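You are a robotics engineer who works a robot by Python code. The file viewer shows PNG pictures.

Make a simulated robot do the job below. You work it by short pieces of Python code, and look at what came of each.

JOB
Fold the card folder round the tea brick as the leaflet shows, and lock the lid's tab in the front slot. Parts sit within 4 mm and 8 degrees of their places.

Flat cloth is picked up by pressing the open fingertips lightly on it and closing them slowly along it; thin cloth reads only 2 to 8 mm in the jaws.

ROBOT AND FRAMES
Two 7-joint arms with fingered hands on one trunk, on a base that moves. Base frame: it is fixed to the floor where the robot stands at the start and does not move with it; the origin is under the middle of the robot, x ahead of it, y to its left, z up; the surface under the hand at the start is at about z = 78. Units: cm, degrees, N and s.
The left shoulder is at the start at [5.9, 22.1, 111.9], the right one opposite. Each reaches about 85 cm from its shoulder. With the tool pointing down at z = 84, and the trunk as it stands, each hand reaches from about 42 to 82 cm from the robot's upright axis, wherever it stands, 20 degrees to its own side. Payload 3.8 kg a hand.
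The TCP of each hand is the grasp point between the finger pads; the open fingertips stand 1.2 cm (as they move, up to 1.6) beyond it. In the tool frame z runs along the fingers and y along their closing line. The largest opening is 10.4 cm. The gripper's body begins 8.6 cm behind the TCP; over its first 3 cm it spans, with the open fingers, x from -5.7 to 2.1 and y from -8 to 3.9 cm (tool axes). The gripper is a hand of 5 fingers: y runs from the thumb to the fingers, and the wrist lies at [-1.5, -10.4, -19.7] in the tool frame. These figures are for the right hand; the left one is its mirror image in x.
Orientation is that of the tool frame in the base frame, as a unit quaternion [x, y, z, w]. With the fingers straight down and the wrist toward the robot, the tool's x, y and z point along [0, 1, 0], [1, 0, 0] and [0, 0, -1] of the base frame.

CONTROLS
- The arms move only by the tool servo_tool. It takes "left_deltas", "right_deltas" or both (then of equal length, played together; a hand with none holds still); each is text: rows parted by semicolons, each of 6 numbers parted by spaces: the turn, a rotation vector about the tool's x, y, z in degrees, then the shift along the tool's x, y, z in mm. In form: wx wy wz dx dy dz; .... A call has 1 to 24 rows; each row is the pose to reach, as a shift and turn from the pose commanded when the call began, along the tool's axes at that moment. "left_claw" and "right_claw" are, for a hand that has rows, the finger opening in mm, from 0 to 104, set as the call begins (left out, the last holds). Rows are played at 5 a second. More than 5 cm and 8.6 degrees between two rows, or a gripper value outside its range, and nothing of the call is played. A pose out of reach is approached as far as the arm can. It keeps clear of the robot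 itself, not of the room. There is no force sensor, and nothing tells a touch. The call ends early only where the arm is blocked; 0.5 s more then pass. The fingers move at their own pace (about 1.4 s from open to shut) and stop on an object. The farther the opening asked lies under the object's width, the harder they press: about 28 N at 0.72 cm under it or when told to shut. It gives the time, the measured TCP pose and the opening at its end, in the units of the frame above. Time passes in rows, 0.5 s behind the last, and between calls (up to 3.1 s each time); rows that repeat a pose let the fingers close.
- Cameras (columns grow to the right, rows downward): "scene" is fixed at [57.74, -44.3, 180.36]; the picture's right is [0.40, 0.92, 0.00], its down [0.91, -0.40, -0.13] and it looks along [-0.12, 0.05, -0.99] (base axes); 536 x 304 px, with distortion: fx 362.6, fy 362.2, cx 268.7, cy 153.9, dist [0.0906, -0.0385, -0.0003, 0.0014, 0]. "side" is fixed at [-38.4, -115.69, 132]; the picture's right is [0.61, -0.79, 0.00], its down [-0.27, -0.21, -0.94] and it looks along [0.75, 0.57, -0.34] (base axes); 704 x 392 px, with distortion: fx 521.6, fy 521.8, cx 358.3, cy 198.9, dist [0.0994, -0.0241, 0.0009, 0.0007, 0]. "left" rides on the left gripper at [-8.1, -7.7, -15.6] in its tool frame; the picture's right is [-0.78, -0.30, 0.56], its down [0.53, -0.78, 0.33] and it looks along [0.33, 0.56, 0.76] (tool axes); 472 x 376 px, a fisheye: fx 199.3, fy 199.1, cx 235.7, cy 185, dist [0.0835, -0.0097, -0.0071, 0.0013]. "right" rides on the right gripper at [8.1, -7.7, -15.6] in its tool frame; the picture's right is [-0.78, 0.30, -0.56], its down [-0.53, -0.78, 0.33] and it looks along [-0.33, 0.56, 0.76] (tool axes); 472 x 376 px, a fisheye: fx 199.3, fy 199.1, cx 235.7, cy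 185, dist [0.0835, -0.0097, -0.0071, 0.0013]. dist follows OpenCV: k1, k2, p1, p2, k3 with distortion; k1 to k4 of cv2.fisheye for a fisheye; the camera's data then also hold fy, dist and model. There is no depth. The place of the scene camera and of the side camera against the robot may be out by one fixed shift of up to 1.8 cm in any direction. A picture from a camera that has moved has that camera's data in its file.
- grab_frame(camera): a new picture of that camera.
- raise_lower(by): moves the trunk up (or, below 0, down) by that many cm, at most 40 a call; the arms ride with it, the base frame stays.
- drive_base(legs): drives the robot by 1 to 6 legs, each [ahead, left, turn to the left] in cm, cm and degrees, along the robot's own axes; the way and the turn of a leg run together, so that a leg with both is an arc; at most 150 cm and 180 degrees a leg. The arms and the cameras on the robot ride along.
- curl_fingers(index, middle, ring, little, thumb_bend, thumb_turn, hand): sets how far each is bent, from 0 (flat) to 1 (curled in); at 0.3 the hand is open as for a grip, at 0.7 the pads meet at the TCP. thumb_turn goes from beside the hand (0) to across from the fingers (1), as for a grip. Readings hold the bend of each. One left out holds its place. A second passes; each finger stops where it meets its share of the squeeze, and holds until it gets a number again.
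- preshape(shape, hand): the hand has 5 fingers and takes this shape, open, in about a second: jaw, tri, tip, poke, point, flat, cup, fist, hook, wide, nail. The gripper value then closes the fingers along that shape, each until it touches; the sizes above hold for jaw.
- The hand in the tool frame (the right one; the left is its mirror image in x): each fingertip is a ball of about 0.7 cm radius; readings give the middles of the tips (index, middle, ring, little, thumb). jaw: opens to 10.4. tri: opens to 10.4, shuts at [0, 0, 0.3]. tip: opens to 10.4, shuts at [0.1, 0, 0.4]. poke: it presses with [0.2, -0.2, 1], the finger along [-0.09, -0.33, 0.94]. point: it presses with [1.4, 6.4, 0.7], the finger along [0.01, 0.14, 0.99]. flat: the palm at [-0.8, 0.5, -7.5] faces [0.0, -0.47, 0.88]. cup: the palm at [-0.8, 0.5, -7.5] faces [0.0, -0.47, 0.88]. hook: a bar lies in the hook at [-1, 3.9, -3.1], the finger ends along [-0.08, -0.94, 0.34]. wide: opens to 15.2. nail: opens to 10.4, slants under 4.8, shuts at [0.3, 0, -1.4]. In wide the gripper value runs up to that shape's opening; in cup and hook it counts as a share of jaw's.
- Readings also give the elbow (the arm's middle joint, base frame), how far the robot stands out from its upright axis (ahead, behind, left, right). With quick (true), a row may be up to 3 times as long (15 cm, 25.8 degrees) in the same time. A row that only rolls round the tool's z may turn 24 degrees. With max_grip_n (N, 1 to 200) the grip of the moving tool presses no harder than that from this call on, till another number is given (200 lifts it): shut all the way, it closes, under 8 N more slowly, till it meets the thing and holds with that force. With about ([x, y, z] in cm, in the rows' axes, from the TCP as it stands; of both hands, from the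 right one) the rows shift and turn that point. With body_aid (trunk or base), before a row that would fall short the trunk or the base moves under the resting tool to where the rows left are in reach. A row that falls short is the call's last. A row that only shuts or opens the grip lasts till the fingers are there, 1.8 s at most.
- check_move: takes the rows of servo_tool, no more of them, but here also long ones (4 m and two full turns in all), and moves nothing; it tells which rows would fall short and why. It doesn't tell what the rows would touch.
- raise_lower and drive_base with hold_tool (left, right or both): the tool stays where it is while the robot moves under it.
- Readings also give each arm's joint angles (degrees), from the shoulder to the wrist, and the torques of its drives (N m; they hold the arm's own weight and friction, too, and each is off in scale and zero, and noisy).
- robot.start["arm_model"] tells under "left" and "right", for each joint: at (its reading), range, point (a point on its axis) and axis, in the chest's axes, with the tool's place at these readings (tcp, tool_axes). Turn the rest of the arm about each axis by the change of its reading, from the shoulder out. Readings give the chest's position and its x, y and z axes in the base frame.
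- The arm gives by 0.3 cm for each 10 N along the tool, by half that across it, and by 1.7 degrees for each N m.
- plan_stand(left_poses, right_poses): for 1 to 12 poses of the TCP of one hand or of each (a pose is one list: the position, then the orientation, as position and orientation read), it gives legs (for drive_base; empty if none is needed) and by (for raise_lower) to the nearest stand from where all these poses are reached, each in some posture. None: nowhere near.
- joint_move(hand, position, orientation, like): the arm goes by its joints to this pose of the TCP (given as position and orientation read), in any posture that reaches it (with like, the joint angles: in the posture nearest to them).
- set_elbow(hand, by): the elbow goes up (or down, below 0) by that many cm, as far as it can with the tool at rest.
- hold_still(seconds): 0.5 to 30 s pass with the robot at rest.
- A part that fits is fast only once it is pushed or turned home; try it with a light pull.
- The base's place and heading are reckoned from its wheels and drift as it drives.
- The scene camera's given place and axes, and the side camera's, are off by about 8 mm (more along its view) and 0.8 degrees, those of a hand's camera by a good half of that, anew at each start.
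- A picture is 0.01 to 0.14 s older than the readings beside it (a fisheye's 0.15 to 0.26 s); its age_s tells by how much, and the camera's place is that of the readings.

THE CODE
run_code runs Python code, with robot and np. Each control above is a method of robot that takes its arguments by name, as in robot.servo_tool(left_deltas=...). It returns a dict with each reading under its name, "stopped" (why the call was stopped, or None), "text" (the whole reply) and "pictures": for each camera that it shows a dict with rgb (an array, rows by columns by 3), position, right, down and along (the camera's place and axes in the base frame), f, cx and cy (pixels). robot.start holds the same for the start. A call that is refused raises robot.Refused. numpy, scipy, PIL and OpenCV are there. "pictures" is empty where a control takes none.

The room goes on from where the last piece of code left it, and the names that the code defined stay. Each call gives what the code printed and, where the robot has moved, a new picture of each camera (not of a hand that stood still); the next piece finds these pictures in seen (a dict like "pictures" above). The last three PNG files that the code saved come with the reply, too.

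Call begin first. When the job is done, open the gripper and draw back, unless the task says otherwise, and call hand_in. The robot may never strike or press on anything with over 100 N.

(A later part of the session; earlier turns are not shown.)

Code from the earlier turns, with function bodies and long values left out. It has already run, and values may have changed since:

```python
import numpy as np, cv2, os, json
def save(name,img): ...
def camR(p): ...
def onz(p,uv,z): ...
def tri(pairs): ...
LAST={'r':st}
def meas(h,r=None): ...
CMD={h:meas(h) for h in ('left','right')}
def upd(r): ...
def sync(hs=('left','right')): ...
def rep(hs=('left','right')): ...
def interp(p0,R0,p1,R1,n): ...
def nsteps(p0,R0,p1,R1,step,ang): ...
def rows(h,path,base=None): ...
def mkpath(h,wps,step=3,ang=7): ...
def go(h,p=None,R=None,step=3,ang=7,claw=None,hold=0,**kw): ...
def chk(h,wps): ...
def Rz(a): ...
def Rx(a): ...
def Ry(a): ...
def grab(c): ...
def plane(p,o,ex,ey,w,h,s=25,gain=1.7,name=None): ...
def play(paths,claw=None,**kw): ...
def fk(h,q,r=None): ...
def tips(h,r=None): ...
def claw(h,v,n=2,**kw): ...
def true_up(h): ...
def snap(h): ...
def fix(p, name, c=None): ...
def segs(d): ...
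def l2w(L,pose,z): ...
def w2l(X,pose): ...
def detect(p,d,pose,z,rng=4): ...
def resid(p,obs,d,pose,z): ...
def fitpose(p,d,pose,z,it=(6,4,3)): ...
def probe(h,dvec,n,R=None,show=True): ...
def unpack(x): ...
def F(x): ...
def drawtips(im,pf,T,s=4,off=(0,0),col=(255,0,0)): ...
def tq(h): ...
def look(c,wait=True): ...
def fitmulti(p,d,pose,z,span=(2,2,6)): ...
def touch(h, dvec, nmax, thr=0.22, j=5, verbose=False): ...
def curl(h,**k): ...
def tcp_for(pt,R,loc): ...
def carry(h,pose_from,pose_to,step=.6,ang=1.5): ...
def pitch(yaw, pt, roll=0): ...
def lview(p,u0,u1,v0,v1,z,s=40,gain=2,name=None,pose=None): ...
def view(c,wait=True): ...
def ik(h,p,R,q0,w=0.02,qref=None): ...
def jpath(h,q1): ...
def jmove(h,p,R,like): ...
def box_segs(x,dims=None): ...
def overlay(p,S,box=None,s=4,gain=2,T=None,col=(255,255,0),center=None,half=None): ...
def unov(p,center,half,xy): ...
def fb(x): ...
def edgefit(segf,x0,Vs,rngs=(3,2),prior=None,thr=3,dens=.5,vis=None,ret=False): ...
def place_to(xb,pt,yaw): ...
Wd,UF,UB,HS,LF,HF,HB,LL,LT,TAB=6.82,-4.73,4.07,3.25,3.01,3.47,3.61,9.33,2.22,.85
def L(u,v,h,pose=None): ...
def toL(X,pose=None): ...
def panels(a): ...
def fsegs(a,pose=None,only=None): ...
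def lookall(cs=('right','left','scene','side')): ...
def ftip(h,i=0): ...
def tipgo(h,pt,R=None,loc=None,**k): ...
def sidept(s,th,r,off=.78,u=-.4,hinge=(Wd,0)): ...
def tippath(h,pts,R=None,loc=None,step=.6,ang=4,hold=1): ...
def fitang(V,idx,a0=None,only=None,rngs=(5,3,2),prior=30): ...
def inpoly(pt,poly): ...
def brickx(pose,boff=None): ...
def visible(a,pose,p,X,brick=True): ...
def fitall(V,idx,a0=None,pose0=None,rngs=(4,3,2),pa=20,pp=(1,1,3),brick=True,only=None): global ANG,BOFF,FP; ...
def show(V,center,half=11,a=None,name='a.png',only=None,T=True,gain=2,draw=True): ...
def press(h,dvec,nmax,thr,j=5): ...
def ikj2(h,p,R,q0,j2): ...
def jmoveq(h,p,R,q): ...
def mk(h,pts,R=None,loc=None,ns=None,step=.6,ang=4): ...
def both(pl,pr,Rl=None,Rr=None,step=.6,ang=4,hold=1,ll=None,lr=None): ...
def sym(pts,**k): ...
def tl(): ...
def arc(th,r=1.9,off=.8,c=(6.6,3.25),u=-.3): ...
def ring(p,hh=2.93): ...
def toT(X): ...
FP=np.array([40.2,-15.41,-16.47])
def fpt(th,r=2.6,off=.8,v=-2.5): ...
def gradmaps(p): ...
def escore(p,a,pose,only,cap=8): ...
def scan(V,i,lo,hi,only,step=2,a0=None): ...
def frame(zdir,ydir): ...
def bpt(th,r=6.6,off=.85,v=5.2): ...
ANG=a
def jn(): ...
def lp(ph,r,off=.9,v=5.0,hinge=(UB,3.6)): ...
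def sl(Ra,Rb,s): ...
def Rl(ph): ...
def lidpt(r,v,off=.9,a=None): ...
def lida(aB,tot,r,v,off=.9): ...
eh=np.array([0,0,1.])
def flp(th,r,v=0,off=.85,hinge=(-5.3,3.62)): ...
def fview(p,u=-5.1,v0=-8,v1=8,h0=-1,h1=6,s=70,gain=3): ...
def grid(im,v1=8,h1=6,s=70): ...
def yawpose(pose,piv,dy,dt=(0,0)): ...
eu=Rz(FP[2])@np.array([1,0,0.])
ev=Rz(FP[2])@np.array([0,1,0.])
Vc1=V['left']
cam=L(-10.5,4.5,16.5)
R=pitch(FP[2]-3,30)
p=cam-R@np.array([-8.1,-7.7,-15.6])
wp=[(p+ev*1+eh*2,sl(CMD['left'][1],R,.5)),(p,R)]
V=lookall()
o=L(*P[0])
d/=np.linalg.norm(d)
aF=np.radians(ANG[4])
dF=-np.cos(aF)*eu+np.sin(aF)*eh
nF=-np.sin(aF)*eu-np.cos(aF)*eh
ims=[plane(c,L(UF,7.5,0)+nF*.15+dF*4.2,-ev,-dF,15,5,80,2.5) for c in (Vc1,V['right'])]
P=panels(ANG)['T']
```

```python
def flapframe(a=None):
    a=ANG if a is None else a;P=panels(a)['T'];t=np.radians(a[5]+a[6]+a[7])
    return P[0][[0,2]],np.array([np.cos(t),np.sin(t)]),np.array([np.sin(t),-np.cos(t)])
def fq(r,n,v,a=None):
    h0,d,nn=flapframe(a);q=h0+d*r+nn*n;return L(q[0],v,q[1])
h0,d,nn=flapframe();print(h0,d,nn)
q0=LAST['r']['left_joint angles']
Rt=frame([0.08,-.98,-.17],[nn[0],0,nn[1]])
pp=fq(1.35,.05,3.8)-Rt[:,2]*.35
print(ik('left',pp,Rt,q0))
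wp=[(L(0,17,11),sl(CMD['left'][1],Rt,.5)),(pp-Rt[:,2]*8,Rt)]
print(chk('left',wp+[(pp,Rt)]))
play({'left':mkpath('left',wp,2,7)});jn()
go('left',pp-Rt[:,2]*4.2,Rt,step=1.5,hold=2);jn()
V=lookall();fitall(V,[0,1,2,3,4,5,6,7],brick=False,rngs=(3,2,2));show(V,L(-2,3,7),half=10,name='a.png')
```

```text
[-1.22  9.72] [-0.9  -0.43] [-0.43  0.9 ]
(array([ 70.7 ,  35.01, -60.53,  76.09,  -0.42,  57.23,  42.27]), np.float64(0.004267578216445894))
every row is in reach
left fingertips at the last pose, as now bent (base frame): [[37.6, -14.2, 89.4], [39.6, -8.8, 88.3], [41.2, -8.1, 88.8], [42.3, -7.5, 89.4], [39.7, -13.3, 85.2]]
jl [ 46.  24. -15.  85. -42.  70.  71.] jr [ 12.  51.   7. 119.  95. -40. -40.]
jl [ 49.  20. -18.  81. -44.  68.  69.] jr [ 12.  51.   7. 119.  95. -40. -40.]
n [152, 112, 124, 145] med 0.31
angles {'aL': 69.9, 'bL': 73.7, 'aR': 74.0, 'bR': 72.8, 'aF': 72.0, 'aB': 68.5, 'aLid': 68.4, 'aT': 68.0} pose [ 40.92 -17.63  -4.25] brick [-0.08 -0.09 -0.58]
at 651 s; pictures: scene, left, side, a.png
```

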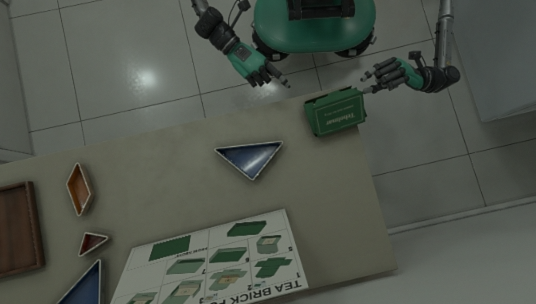

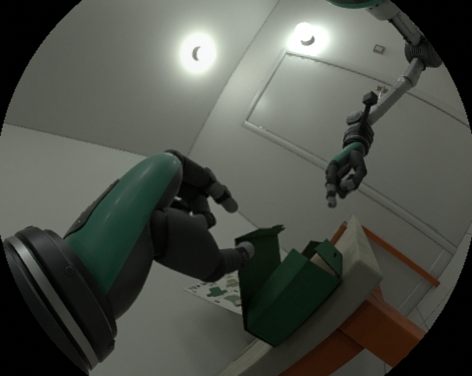

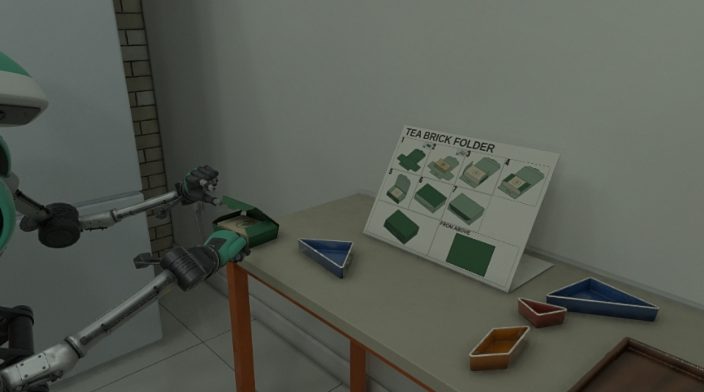

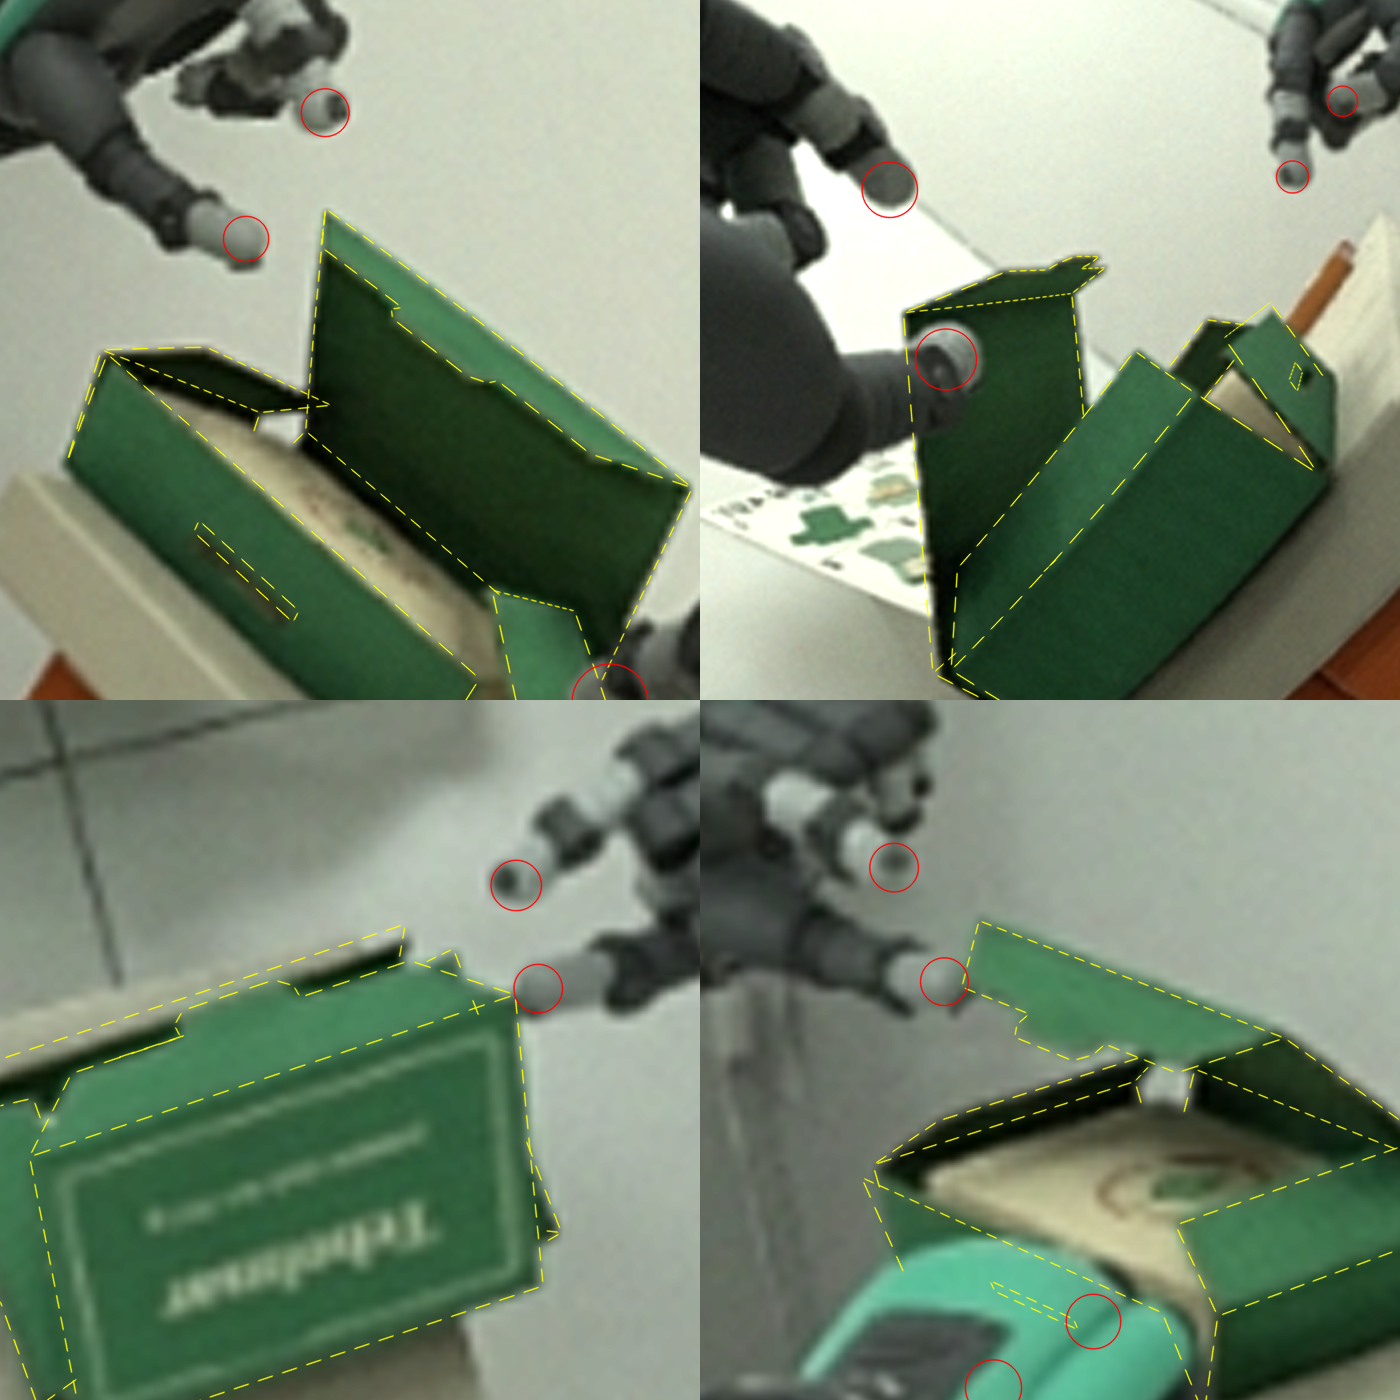

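```python
eu=Rz(FP[2])@np.array([1,0,0.]);ev=Rz(FP[2])@np.array([0,1,0.])
pp=fq(1.25,.05,3.1)-Rt[:,2]*.4
go('left',pp,Rt,step=.8,hold=1)
claw('left',16,5,max_grip_n=15);print(LAST['r']['left_opening'],toL(tips('left'))[[0,4]])
claw('left',0,7);print(LAST['r']['left_opening'],toL(tips('left'))[[0,4]],toL(fq(1.25,.05,3.1)))
V=lookall();fitall(V,[5,6,7],brick=False,rngs=(3,2,2));show(V,L(-2,1,8),half=8,name='a.png')
```

```text
1.5 [[-3.36  2.63 10.44]
 [-2.05  3.35  7.66]]
0.0 [[-3.05  2.91  9.42]
 [-2.37  3.23  8.42]] [[-2.58  3.1   9.25]]
n [129, 63, 111, 118] med 0.39
angles {'aL': 69.9, 'bL': 73.7, 'aR': 74.0, 'bR': 72.8, 'aF': 72.0, 'aB': 69.1, 'aLid': 67.1, 'aT': 73.6} pose [ 40.87 -17.6   -3.77] brick [-0.08 -0.09 -0.58]
at 657 s; pictures: scene, left, side, a.png
```

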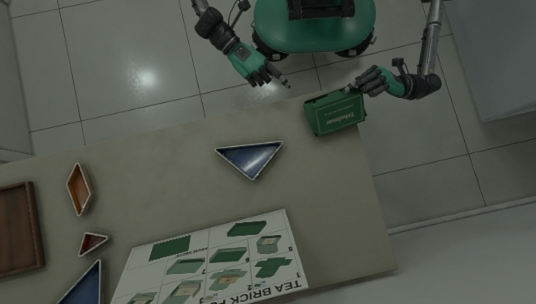

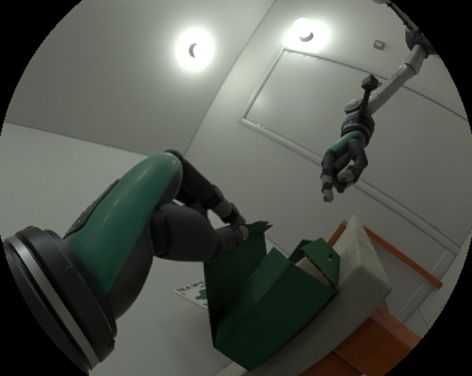

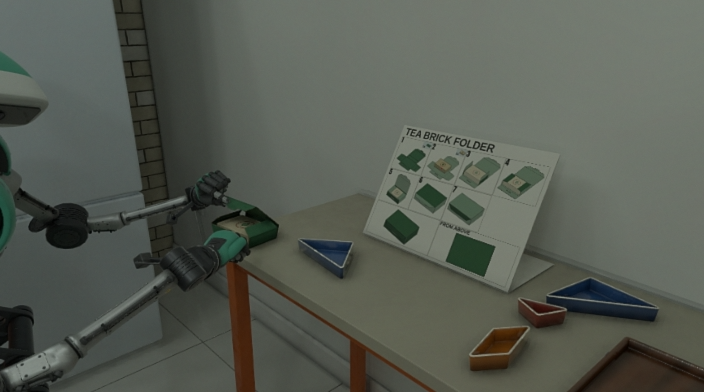

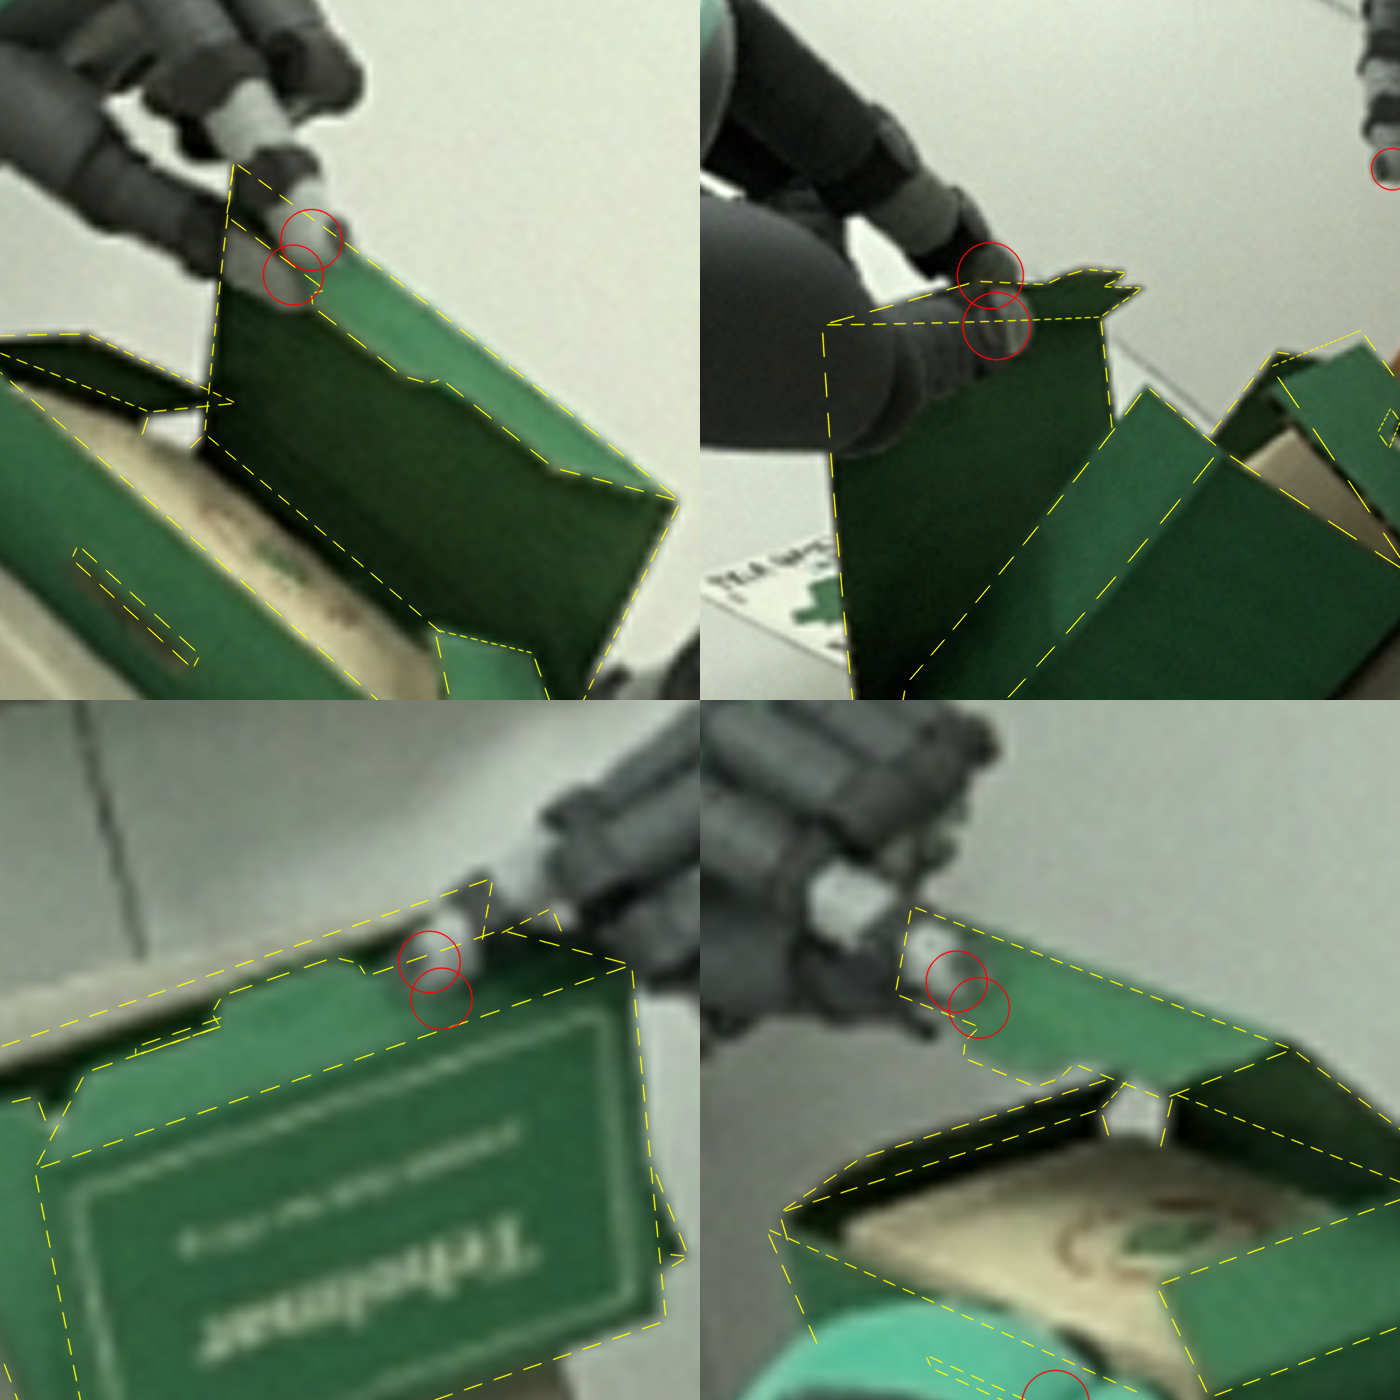

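```python
def tq_(beta,rho=.5,off=.75,v=.5,r0=2.25,n0=0.):
    b=np.radians(beta);return fq(r0+rho*np.cos(b)+off*np.sin(b),n0-rho*np.sin(b)+off*np.cos(b),v)
print([toL(tq_(b)).round(2).tolist() for b in (0,30,60,90,120)])
q0=np.array(LAST['r']['right_joint angles']);LOCR=ftip('right');print(LOCR)
def Rhand(yaw,pt,roll):
    return pitch(FP[2]+yaw,pt)@Rz(roll)
for yw,pt,ro in ((45,70,0),(45,80,0),(55,80,0),(55,80,45),(55,80,-45),(60,85,80),(60,85,-80),(50,80,30),(50,80,60)):
    R=Rhand(yw,pt,ro);q=q0.copy();out=[]
    for s in np.linspace(0.1,1,10):
        Rs=sl(CMD['right'][1],R,s);ps=(1-s)*CMD['right'][0]+s*tcp_for(tq_(60),R,LOCR)
        q,e=ik('right',ps,Rs,q);out.append(abs(q[5]))
    print(yw,pt,ro,q.round(),round(e,2),'min|J6|',round(min(out)),'wrist',toL(tcp_for(tq_(60),R,LOCR)+R@[-1.5,-10.4,-19.7]).round(),'x',(Rz(-FP[2])@R[:,0]).round(2))
```

```text
[[[-4.13, 0.5, 9.12]], [[-4.22, 0.5, 8.67]], [[-4.07, 0.5, 8.22]], [[-3.72, 0.5, 7.91]], [[-3.27, 0.5, 7.82]]]
[ 1.35  6.34 -0.01]
45 70 0 [ 32.  15.  -4.  91. 118. -55. -86.] 0.0 min|J6| 40 wrist [[-19. -19.  -1.]] x [-0.71  0.71  0.  ]
45 80 0 [ 33.   7.  -1.  83. 125. -62. -97.] 0.0 min|J6| 40 wrist [[-18. -17.  -5.]] x [-0.71  0.71  0.  ]
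55 80 0 [ 41.   9.  -3.  72. 127. -72. -96.] 0.0 min|J6| 41 wrist [[-15. -19.  -5.]] x [-0.82  0.57  0.  ]
55 80 45 [ 18.  14.  -8. 107. 113. -32. -44.] 0.0 min|J6| 32 wrist [[-25. -12.  -2.]] x [-0.51  0.51  0.7 ]
55 80 -45 [  72.   11.  -10.   34.  120. -101. -137.] 0.0 min|J6| 43 wrist [[ -5. -25.   2.]] x [-0.65  0.3  -0.7 ]
60 85 80 [ 15.  20. -11. 122.  63. -28.  40.] 0.0 min|J6| 27 wrist [[-28.  -9.   4.]] x [-0.11  0.16  0.98]
60 85 -80 [  89.    7.   -9.   17.  101. -114. -171.] 1.23 min|J6| 45 wrist [[  1. -25.  10.]] x [-0.19  0.01 -0.98]
50 80 30 [ 21.   7.  -4.  99. 119. -42. -67.] 0.0 min|J6| 38 wrist [[-23. -13.  -4.]] x [-0.61  0.62  0.49]
50 80 60 [ 13.  17. -14. 119.  74. -16.   5.] 0.0 min|J6| 16 wrist [[-28.  -7.   1.]] x [-0.29  0.44  0.85]
at 657 s; pictures: none, as the robot has not moved
```

```python
Rh=Rhand(58,85,75)
wr=[(L(-12,-8,9),sl(CMD['right'][1],Rh,.5)),(L(-10,-4,11),Rh),(L(-6,0,11),Rh),(tq_(0,off=1.35),Rh)]
print(chk('right',[(tcp_for(p,R,LOCR),R) for p,R in wr]))
tippath('right',[p for p,R in wr[:2]],[R for p,R in wr[:2]],LOCR,step=2,ang=6,hold=1);jn();LOCR=ftip('right');print(LOCR)
tippath('right',[p for p,R in wr[2:]],Rh,LOCR,step=1,ang=6,hold=2);tl();jn()
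V=lookall();fitall(V,[5,6,7],brick=False,rngs=(3,2,2));show(V,fq(2.2,0,.5),half=5,name='a.png')
```

```text
every row is in reach
right fingertips at the last pose, as now bent (base frame): [[36.7, -16.9, 87.8], [28.2, -18.2, 84.3], [27.9, -18.8, 82.8], [27.8, -19.4, 81.6], [32.5, -17.2, 87.6]]
jl [ 52.  14. -22.  76. -46.  66.  66.] jr [  5.  42.  -6. 131.  82. -11.  35.]
[ 1.35  6.34 -0.01]
L [-3.01  2.84  9.39] [17.37 -1.15  2.21  6.68  0.95  0.27  0.08] 
R [-4.12  0.31  9.61] [ 5.64  3.24  3.66  5.9   0.07  1.18 -0.26]
jl [ 52.  14. -22.  76. -46.  66.  66.] jr [ 17.  26. -16. 123.  61. -18.  42.]
n [75, 45, 123, 131] med 0.52
angles {'aL': 69.9, 'bL': 73.7, 'aR': 74.0, 'bR': 72.8, 'aF': 72.0, 'aB': 62.2, 'aLid': 73.8, 'aT': 72.0} pose [ 40.86 -17.73  -5.06] brick [-0.08 -0.09 -0.58]
at 664 s; pictures: scene, right, side, a.png
```

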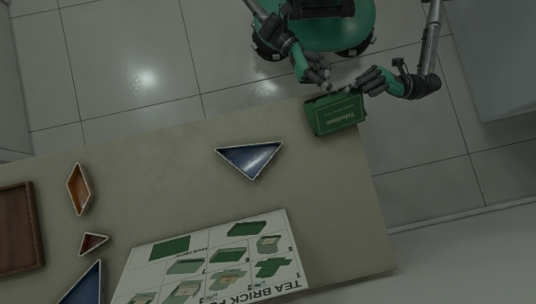

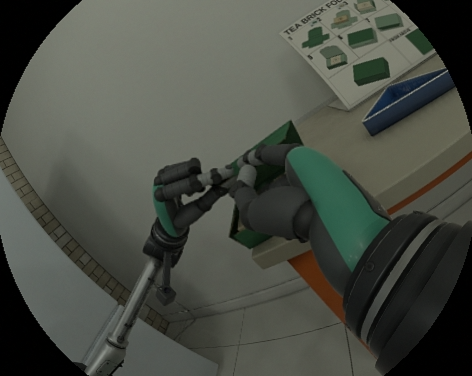

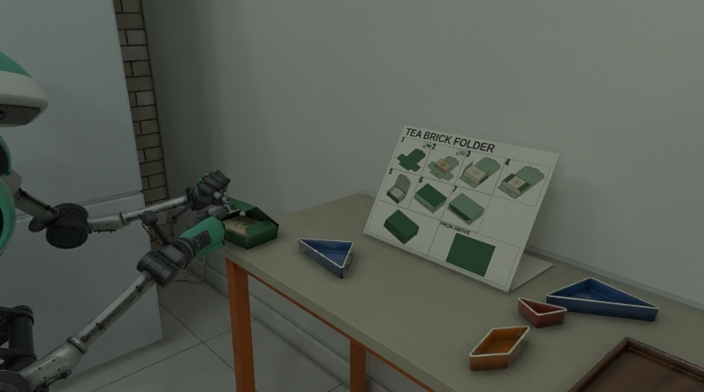

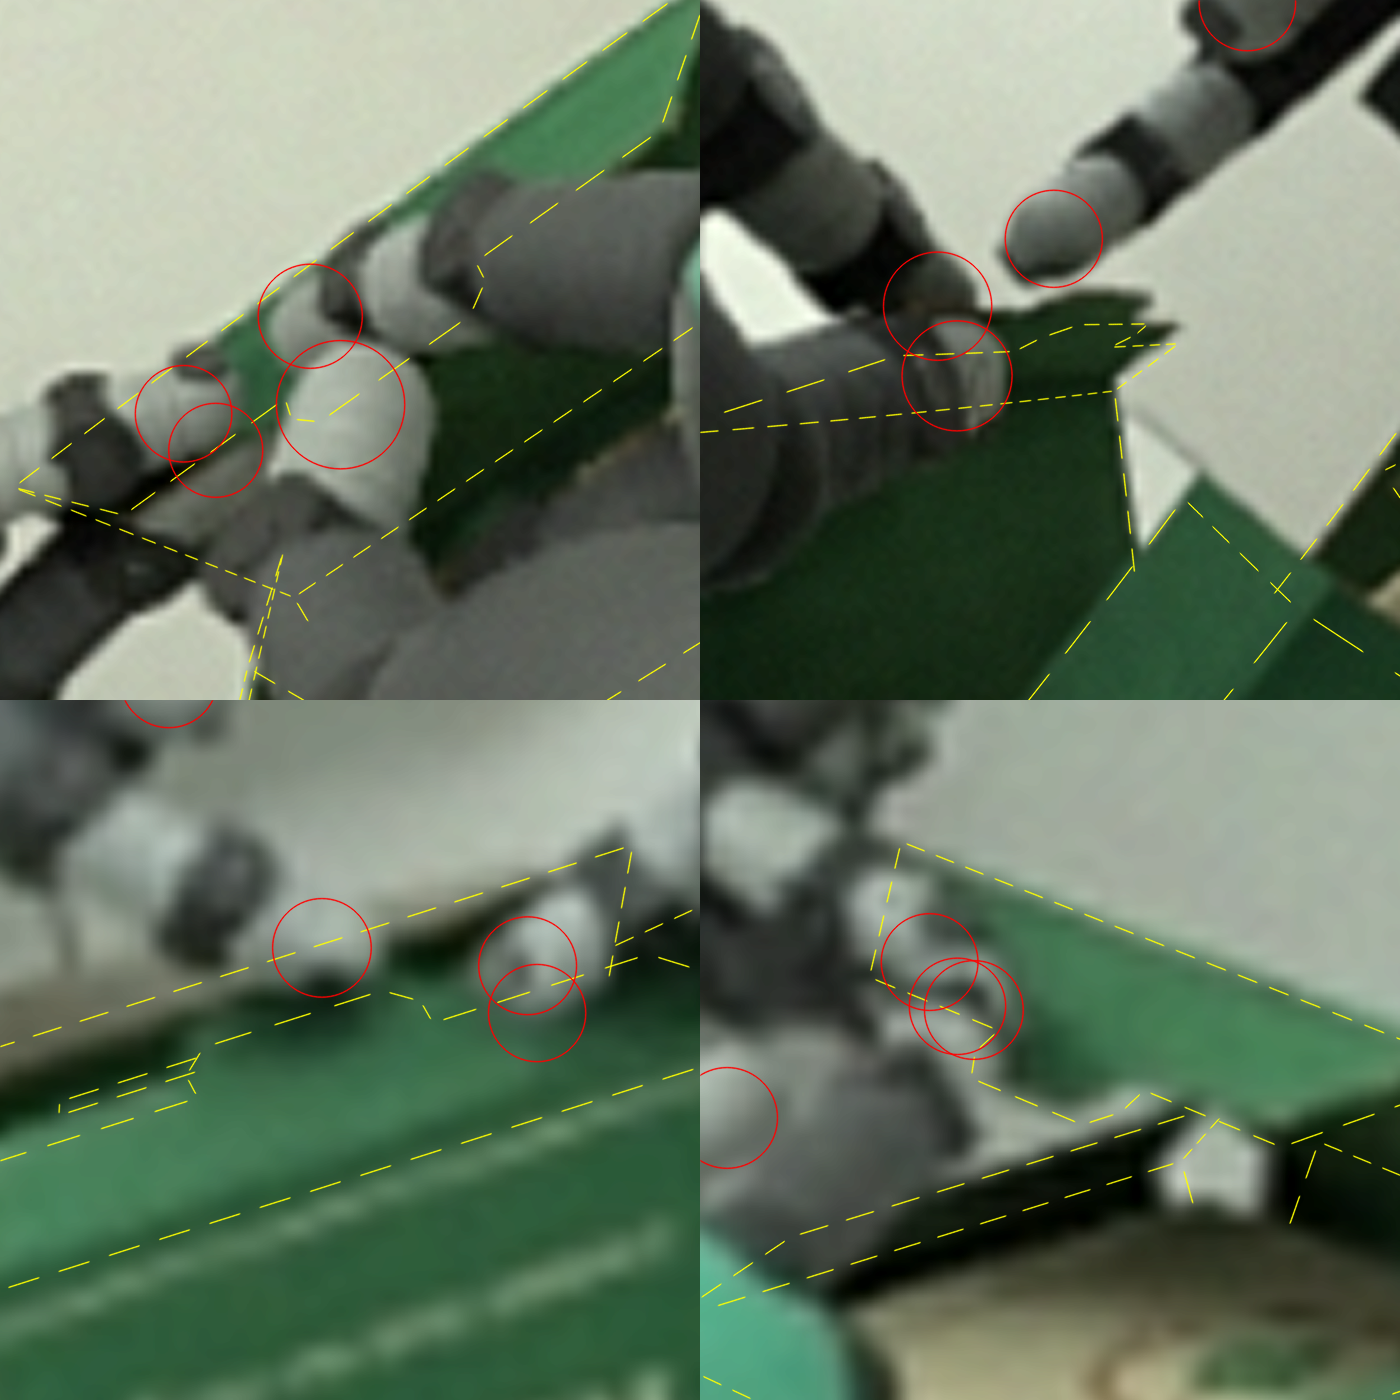

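```python
FP[:]=[40.87,-17.6,-3.77];ANG[4:8]=[75,69.1,67.1,73.6]
eu=Rz(FP[2])@np.array([1,0,0.]);ev=Rz(FP[2])@np.array([0,1,0.])
def prof(p,c,half=2.5,v=1.0,s=110,gain=2.5,pts=(),mark=True):
    o=L(c[0]+half,v,c[1]+half);im=np.ascontiguousarray(plane(p,o,-eu,-eh,2*half,2*half,s,gain))
    def px(X):
        X=np.array(X);cam=p['position'];t=((o-cam)@ev)/((X-cam)@ev);Y=cam+t*(X-cam)-o;return (int(-(Y@eu)*s),int(-(Y@eh)*s))
    for X in pts: cv2.circle(im,px(X),3,(255,255,0),-1)
    if mark:
        for X in (tips('right')[0],): cv2.circle(im,px(X),int(.6*s),(255,0,0),1)
    return im
def tabshot():
    c=toL(fq(2.25,0,0))[0][[0,2]];return prof(look('left'),c,pts=[fq(2.25,0,1.7),fq(2.25,0,-1.7),fq(3.07,0,1.3),fq(3.07,0,-1.3),fq(2.22,0,-4.81),fq(2.22,0,4.81)])
ims=[tabshot()]
for b in (10,35):
    tippath('right',[tq_(b,off=.72)],Rh,LOCR,step=.2,hold=2);tl();ims.append(tabshot())
save('a.png',np.hstack(ims))
```

```text
L [-3.    2.91  9.35] [17.32 -0.84  2.41  7.36  1.17  0.39  0.1 ] 
R [-4.03  0.47  9.1 ] [ 5.43  3.86  3.5   5.09  0.06  0.91 -0.28]
L [-2.93  2.66  9.34] [18.54 -1.56  3.27  8.57  1.82  0.41  0.15] 
R [-4.02  0.26  8.85] [ 4.62  4.53  3.08  3.53  0.03  0.11 -0.22]
at 668 s; pictures: scene, right, side, a.png
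```

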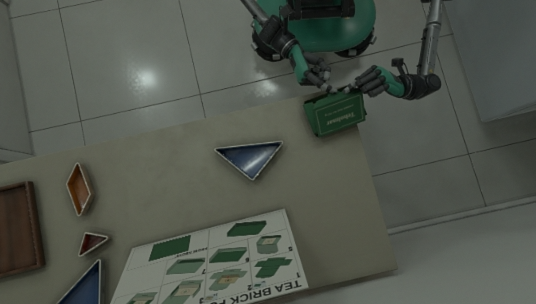

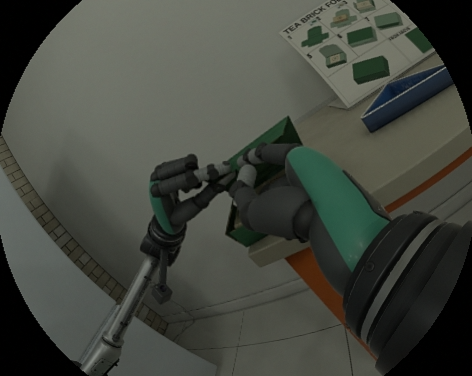

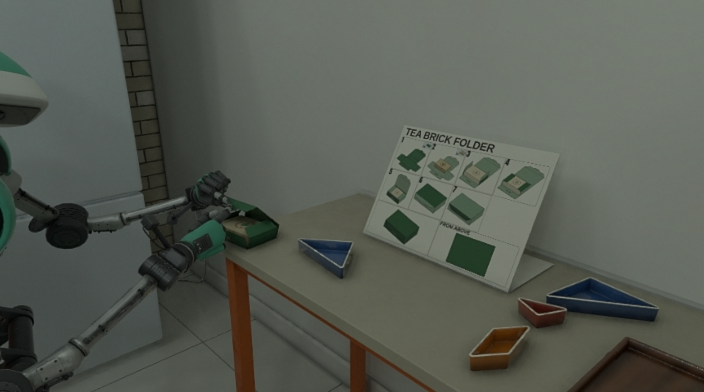

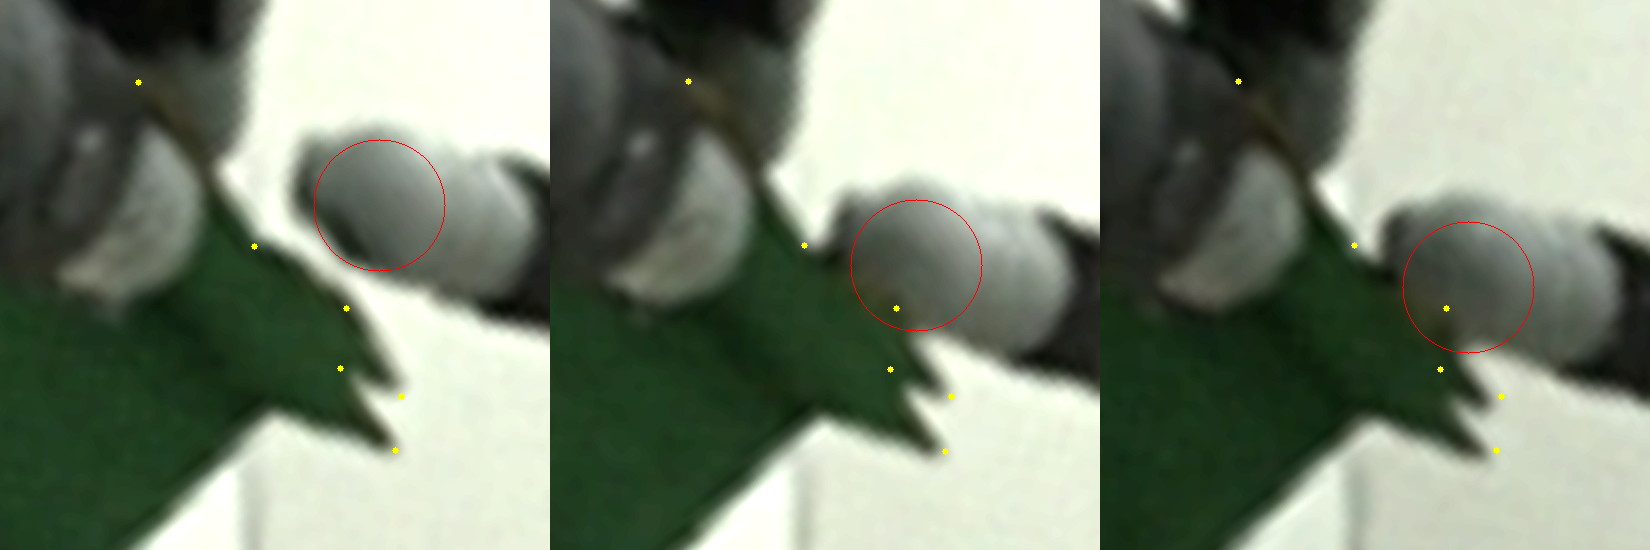

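```python
tippath('right',[tq_(5,off=.9),tq_(0,rho=.78,off=.85)],Rh,LOCR,step=.2,hold=1)
claw('left',0,4,max_grip_n=28);tl()
ims=[]
for b in (15,35,50):
    tippath('right',[tq_(b,rho=.75,off=.62)],Rh,LOCR,step=.15,hold=2);tl();print(toL(tq_(b,rho=.75,off=.62)));ims.append(tabshot())
save('a.png',np.hstack(ims))
```

```text
L [-2.96  2.87  9.41] [17.12 -1.29  2.6   6.42  1.01  0.42  0.04] 
R [-4.29  0.34  9.02] [ 5.91  2.47  3.79  5.73  0.13  1.07 -0.25]
L [-2.94  2.88  9.35] [17.75 -1.98  2.56  8.16  1.48  0.56  0.19] 
R [-4.21  0.38  9.02] [ 5.42  4.49  3.12  4.08  0.06  0.46 -0.22]
[[-4.3   0.5   8.62]]
L [-2.86  2.72  9.19] [19.85 -2.4   3.01  9.27  2.06  0.78  0.21] 
R [-4.11  0.4   8.84] [ 3.81  5.11  2.91  2.81 -0.14 -0.21 -0.18]
[[-4.21  0.5   8.3 ]]
L [-2.86  2.74  9.15] [19.7  -2.48  3.35 10.33  2.39  0.81  0.29] 
R [-4.    0.49  8.57] [ 3.41  4.37  2.48  1.6  -0.23 -0.81 -0.12]
[[-4.07  0.5   8.08]]
at 676 s; pictures: scene, right, side, a.png
```

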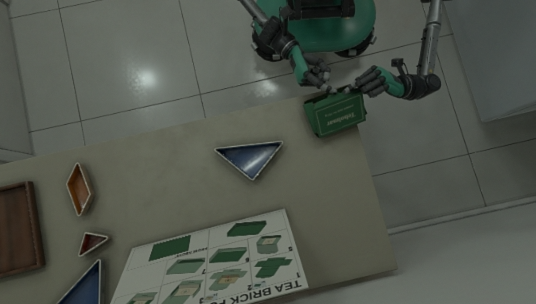

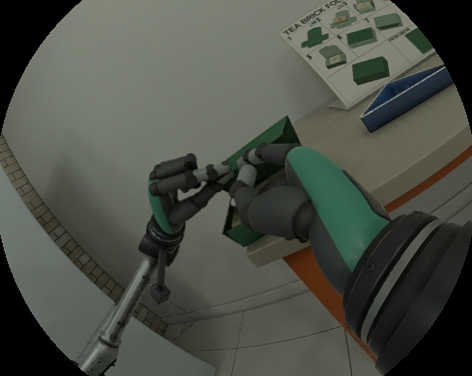

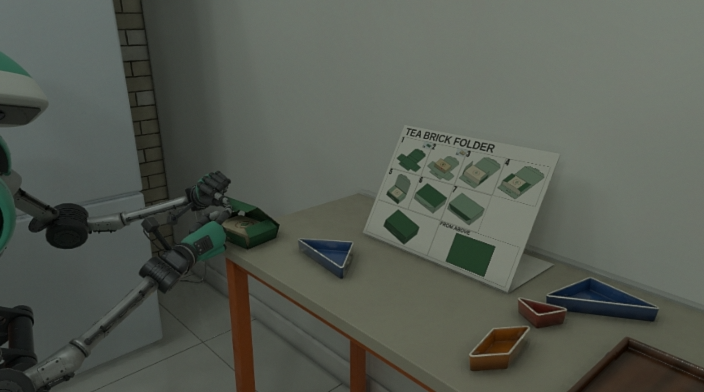

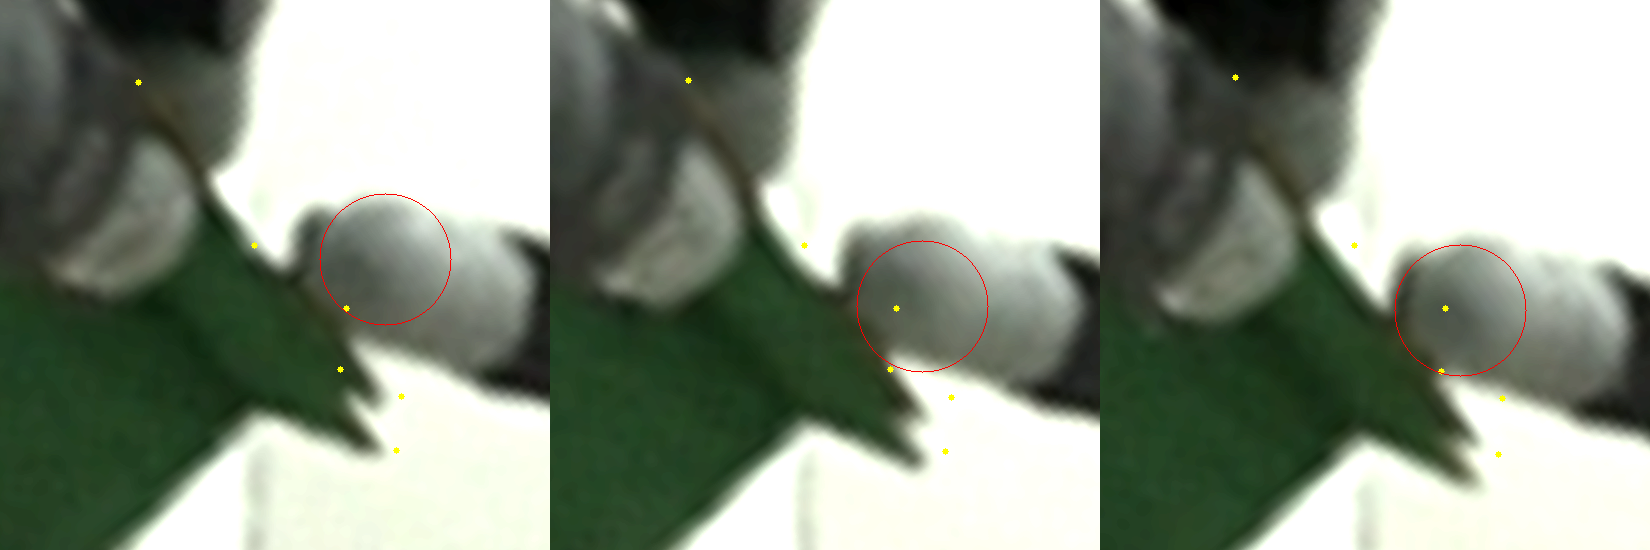

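```python
tippath('right',[tq_(20,rho=.75,off=.75),tq_(0,rho=.85,off=.9),tq_(0,rho=1.2,off=.8)],Rh,LOCR,step=.2,hold=2);tl()
ims=[tabshot()]
for n in (.35,0.0,-.3):
    tippath('right',[fq(2.25+1.2-(.35-n)*.25,n,.5)],Rh,LOCR,step=.15,hold=2);tl();print(toL(CMD['right'][0]+Rh@LOCR));ims.append(tabshot())
save('a.png',np.vstack([np.hstack(ims[:2]),np.hstack(ims[2:])]))
```

```text
L [-2.89  2.7   9.51] [17.53 -1.45  1.97  7.27  0.99  0.41  0.13] 
R [-4.66  0.33  8.63] [ 5.52  2.58  3.81  5.71  0.04  0.86 -0.19]
L [-2.88  2.67  9.46] [17.88 -2.31  2.18  7.85  1.3   0.52  0.21] 
R [-4.47  0.43  8.65] [ 5.48  4.55  3.53  4.32  0.06  0.68 -0.26]
[[-4.54  0.5   8.42]]
L [-2.98  2.67  9.56] [16.04 -1.04  1.95  6.7   0.77  0.42  0.12] 
R [-4.07  0.52  8.15] [ 6.92  2.75  4.25  5.95  0.17  1.31 -0.28]
[[-4.29  0.5   8.16]]
L [-2.9   2.77  9.54] [16.56 -1.39  1.62  6.95  0.91  0.58  0.13] 
R [-3.82  0.5   7.99] [ 6.28  2.98  3.93  5.9   0.1   1.11 -0.24]
[[-4.08  0.5   7.94]]
at 685 s; pictures: scene, right, side, a.png
```

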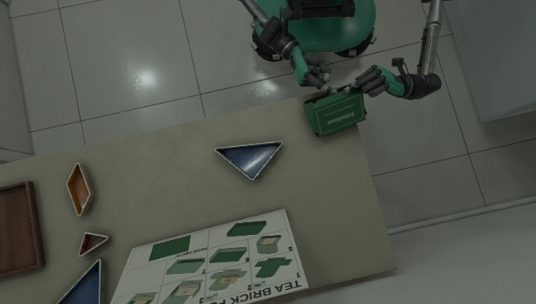

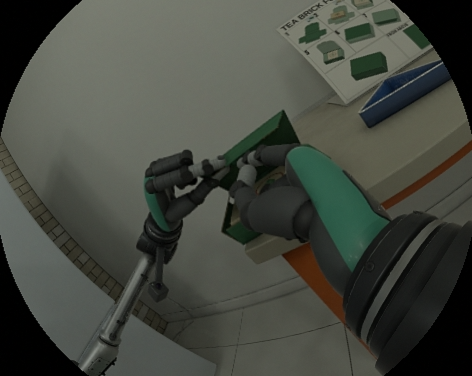

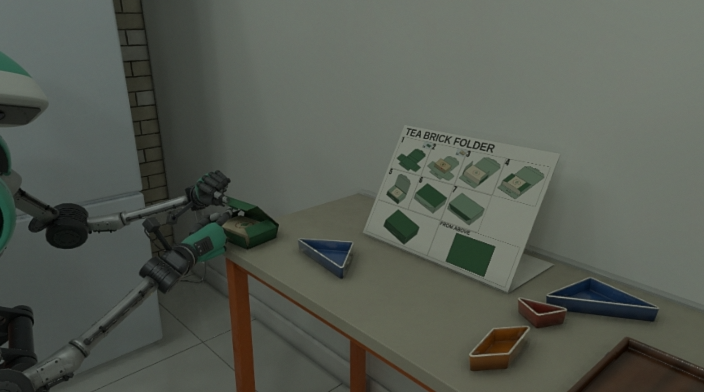

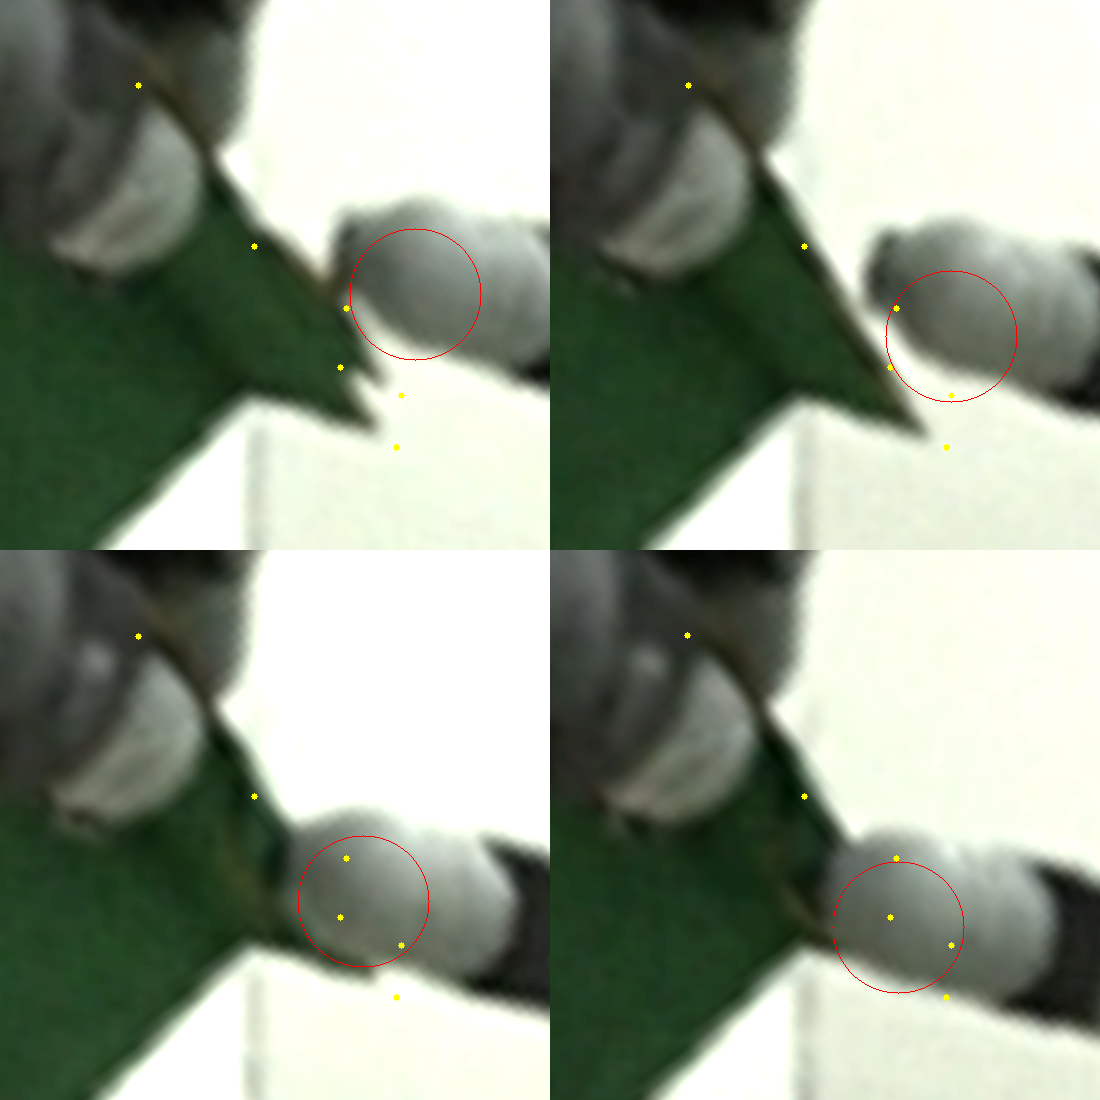

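```python
def tabpts(beta,dn=0,dr=0):
    b=np.radians(beta);f=lambda rho,v:fq(2.25+dr+rho*np.cos(b),dn-rho*np.sin(b),v)
    return [f(0,1.75),f(.4,1.75),f(.82,1.35),f(.82,-1.35),f(.4,-1.75),f(0,-1.75)]
def tabview(betas=(60,90,120),dn=0,dr=0,gain=4.5):
    p=look('left');c=toL(fq(2.25,0,0))[0][[0,2]]
    a=prof(p,c,half=2,s=170,gain=gain,mark=False)
    b=prof(p,c,half=2,s=170,gain=gain,pts=[X for be in betas for X in tabpts(be,dn,dr)[2:4]]+[fq(2.22+dr,dn,-4.81),fq(2.25+dr,dn,1.75),fq(2.25+dr,dn,-1.75)])
    return np.hstack([a,b])
save('a.png',tabview(dn=.1,dr=-.2))
V=lookall();show(V,fq(2.2,0,.5),half=5,name='b.png',draw=False,T=False,gain=2.5)
```

```text
at 686 s; pictures: scene, right, side, a.png, b.png
```

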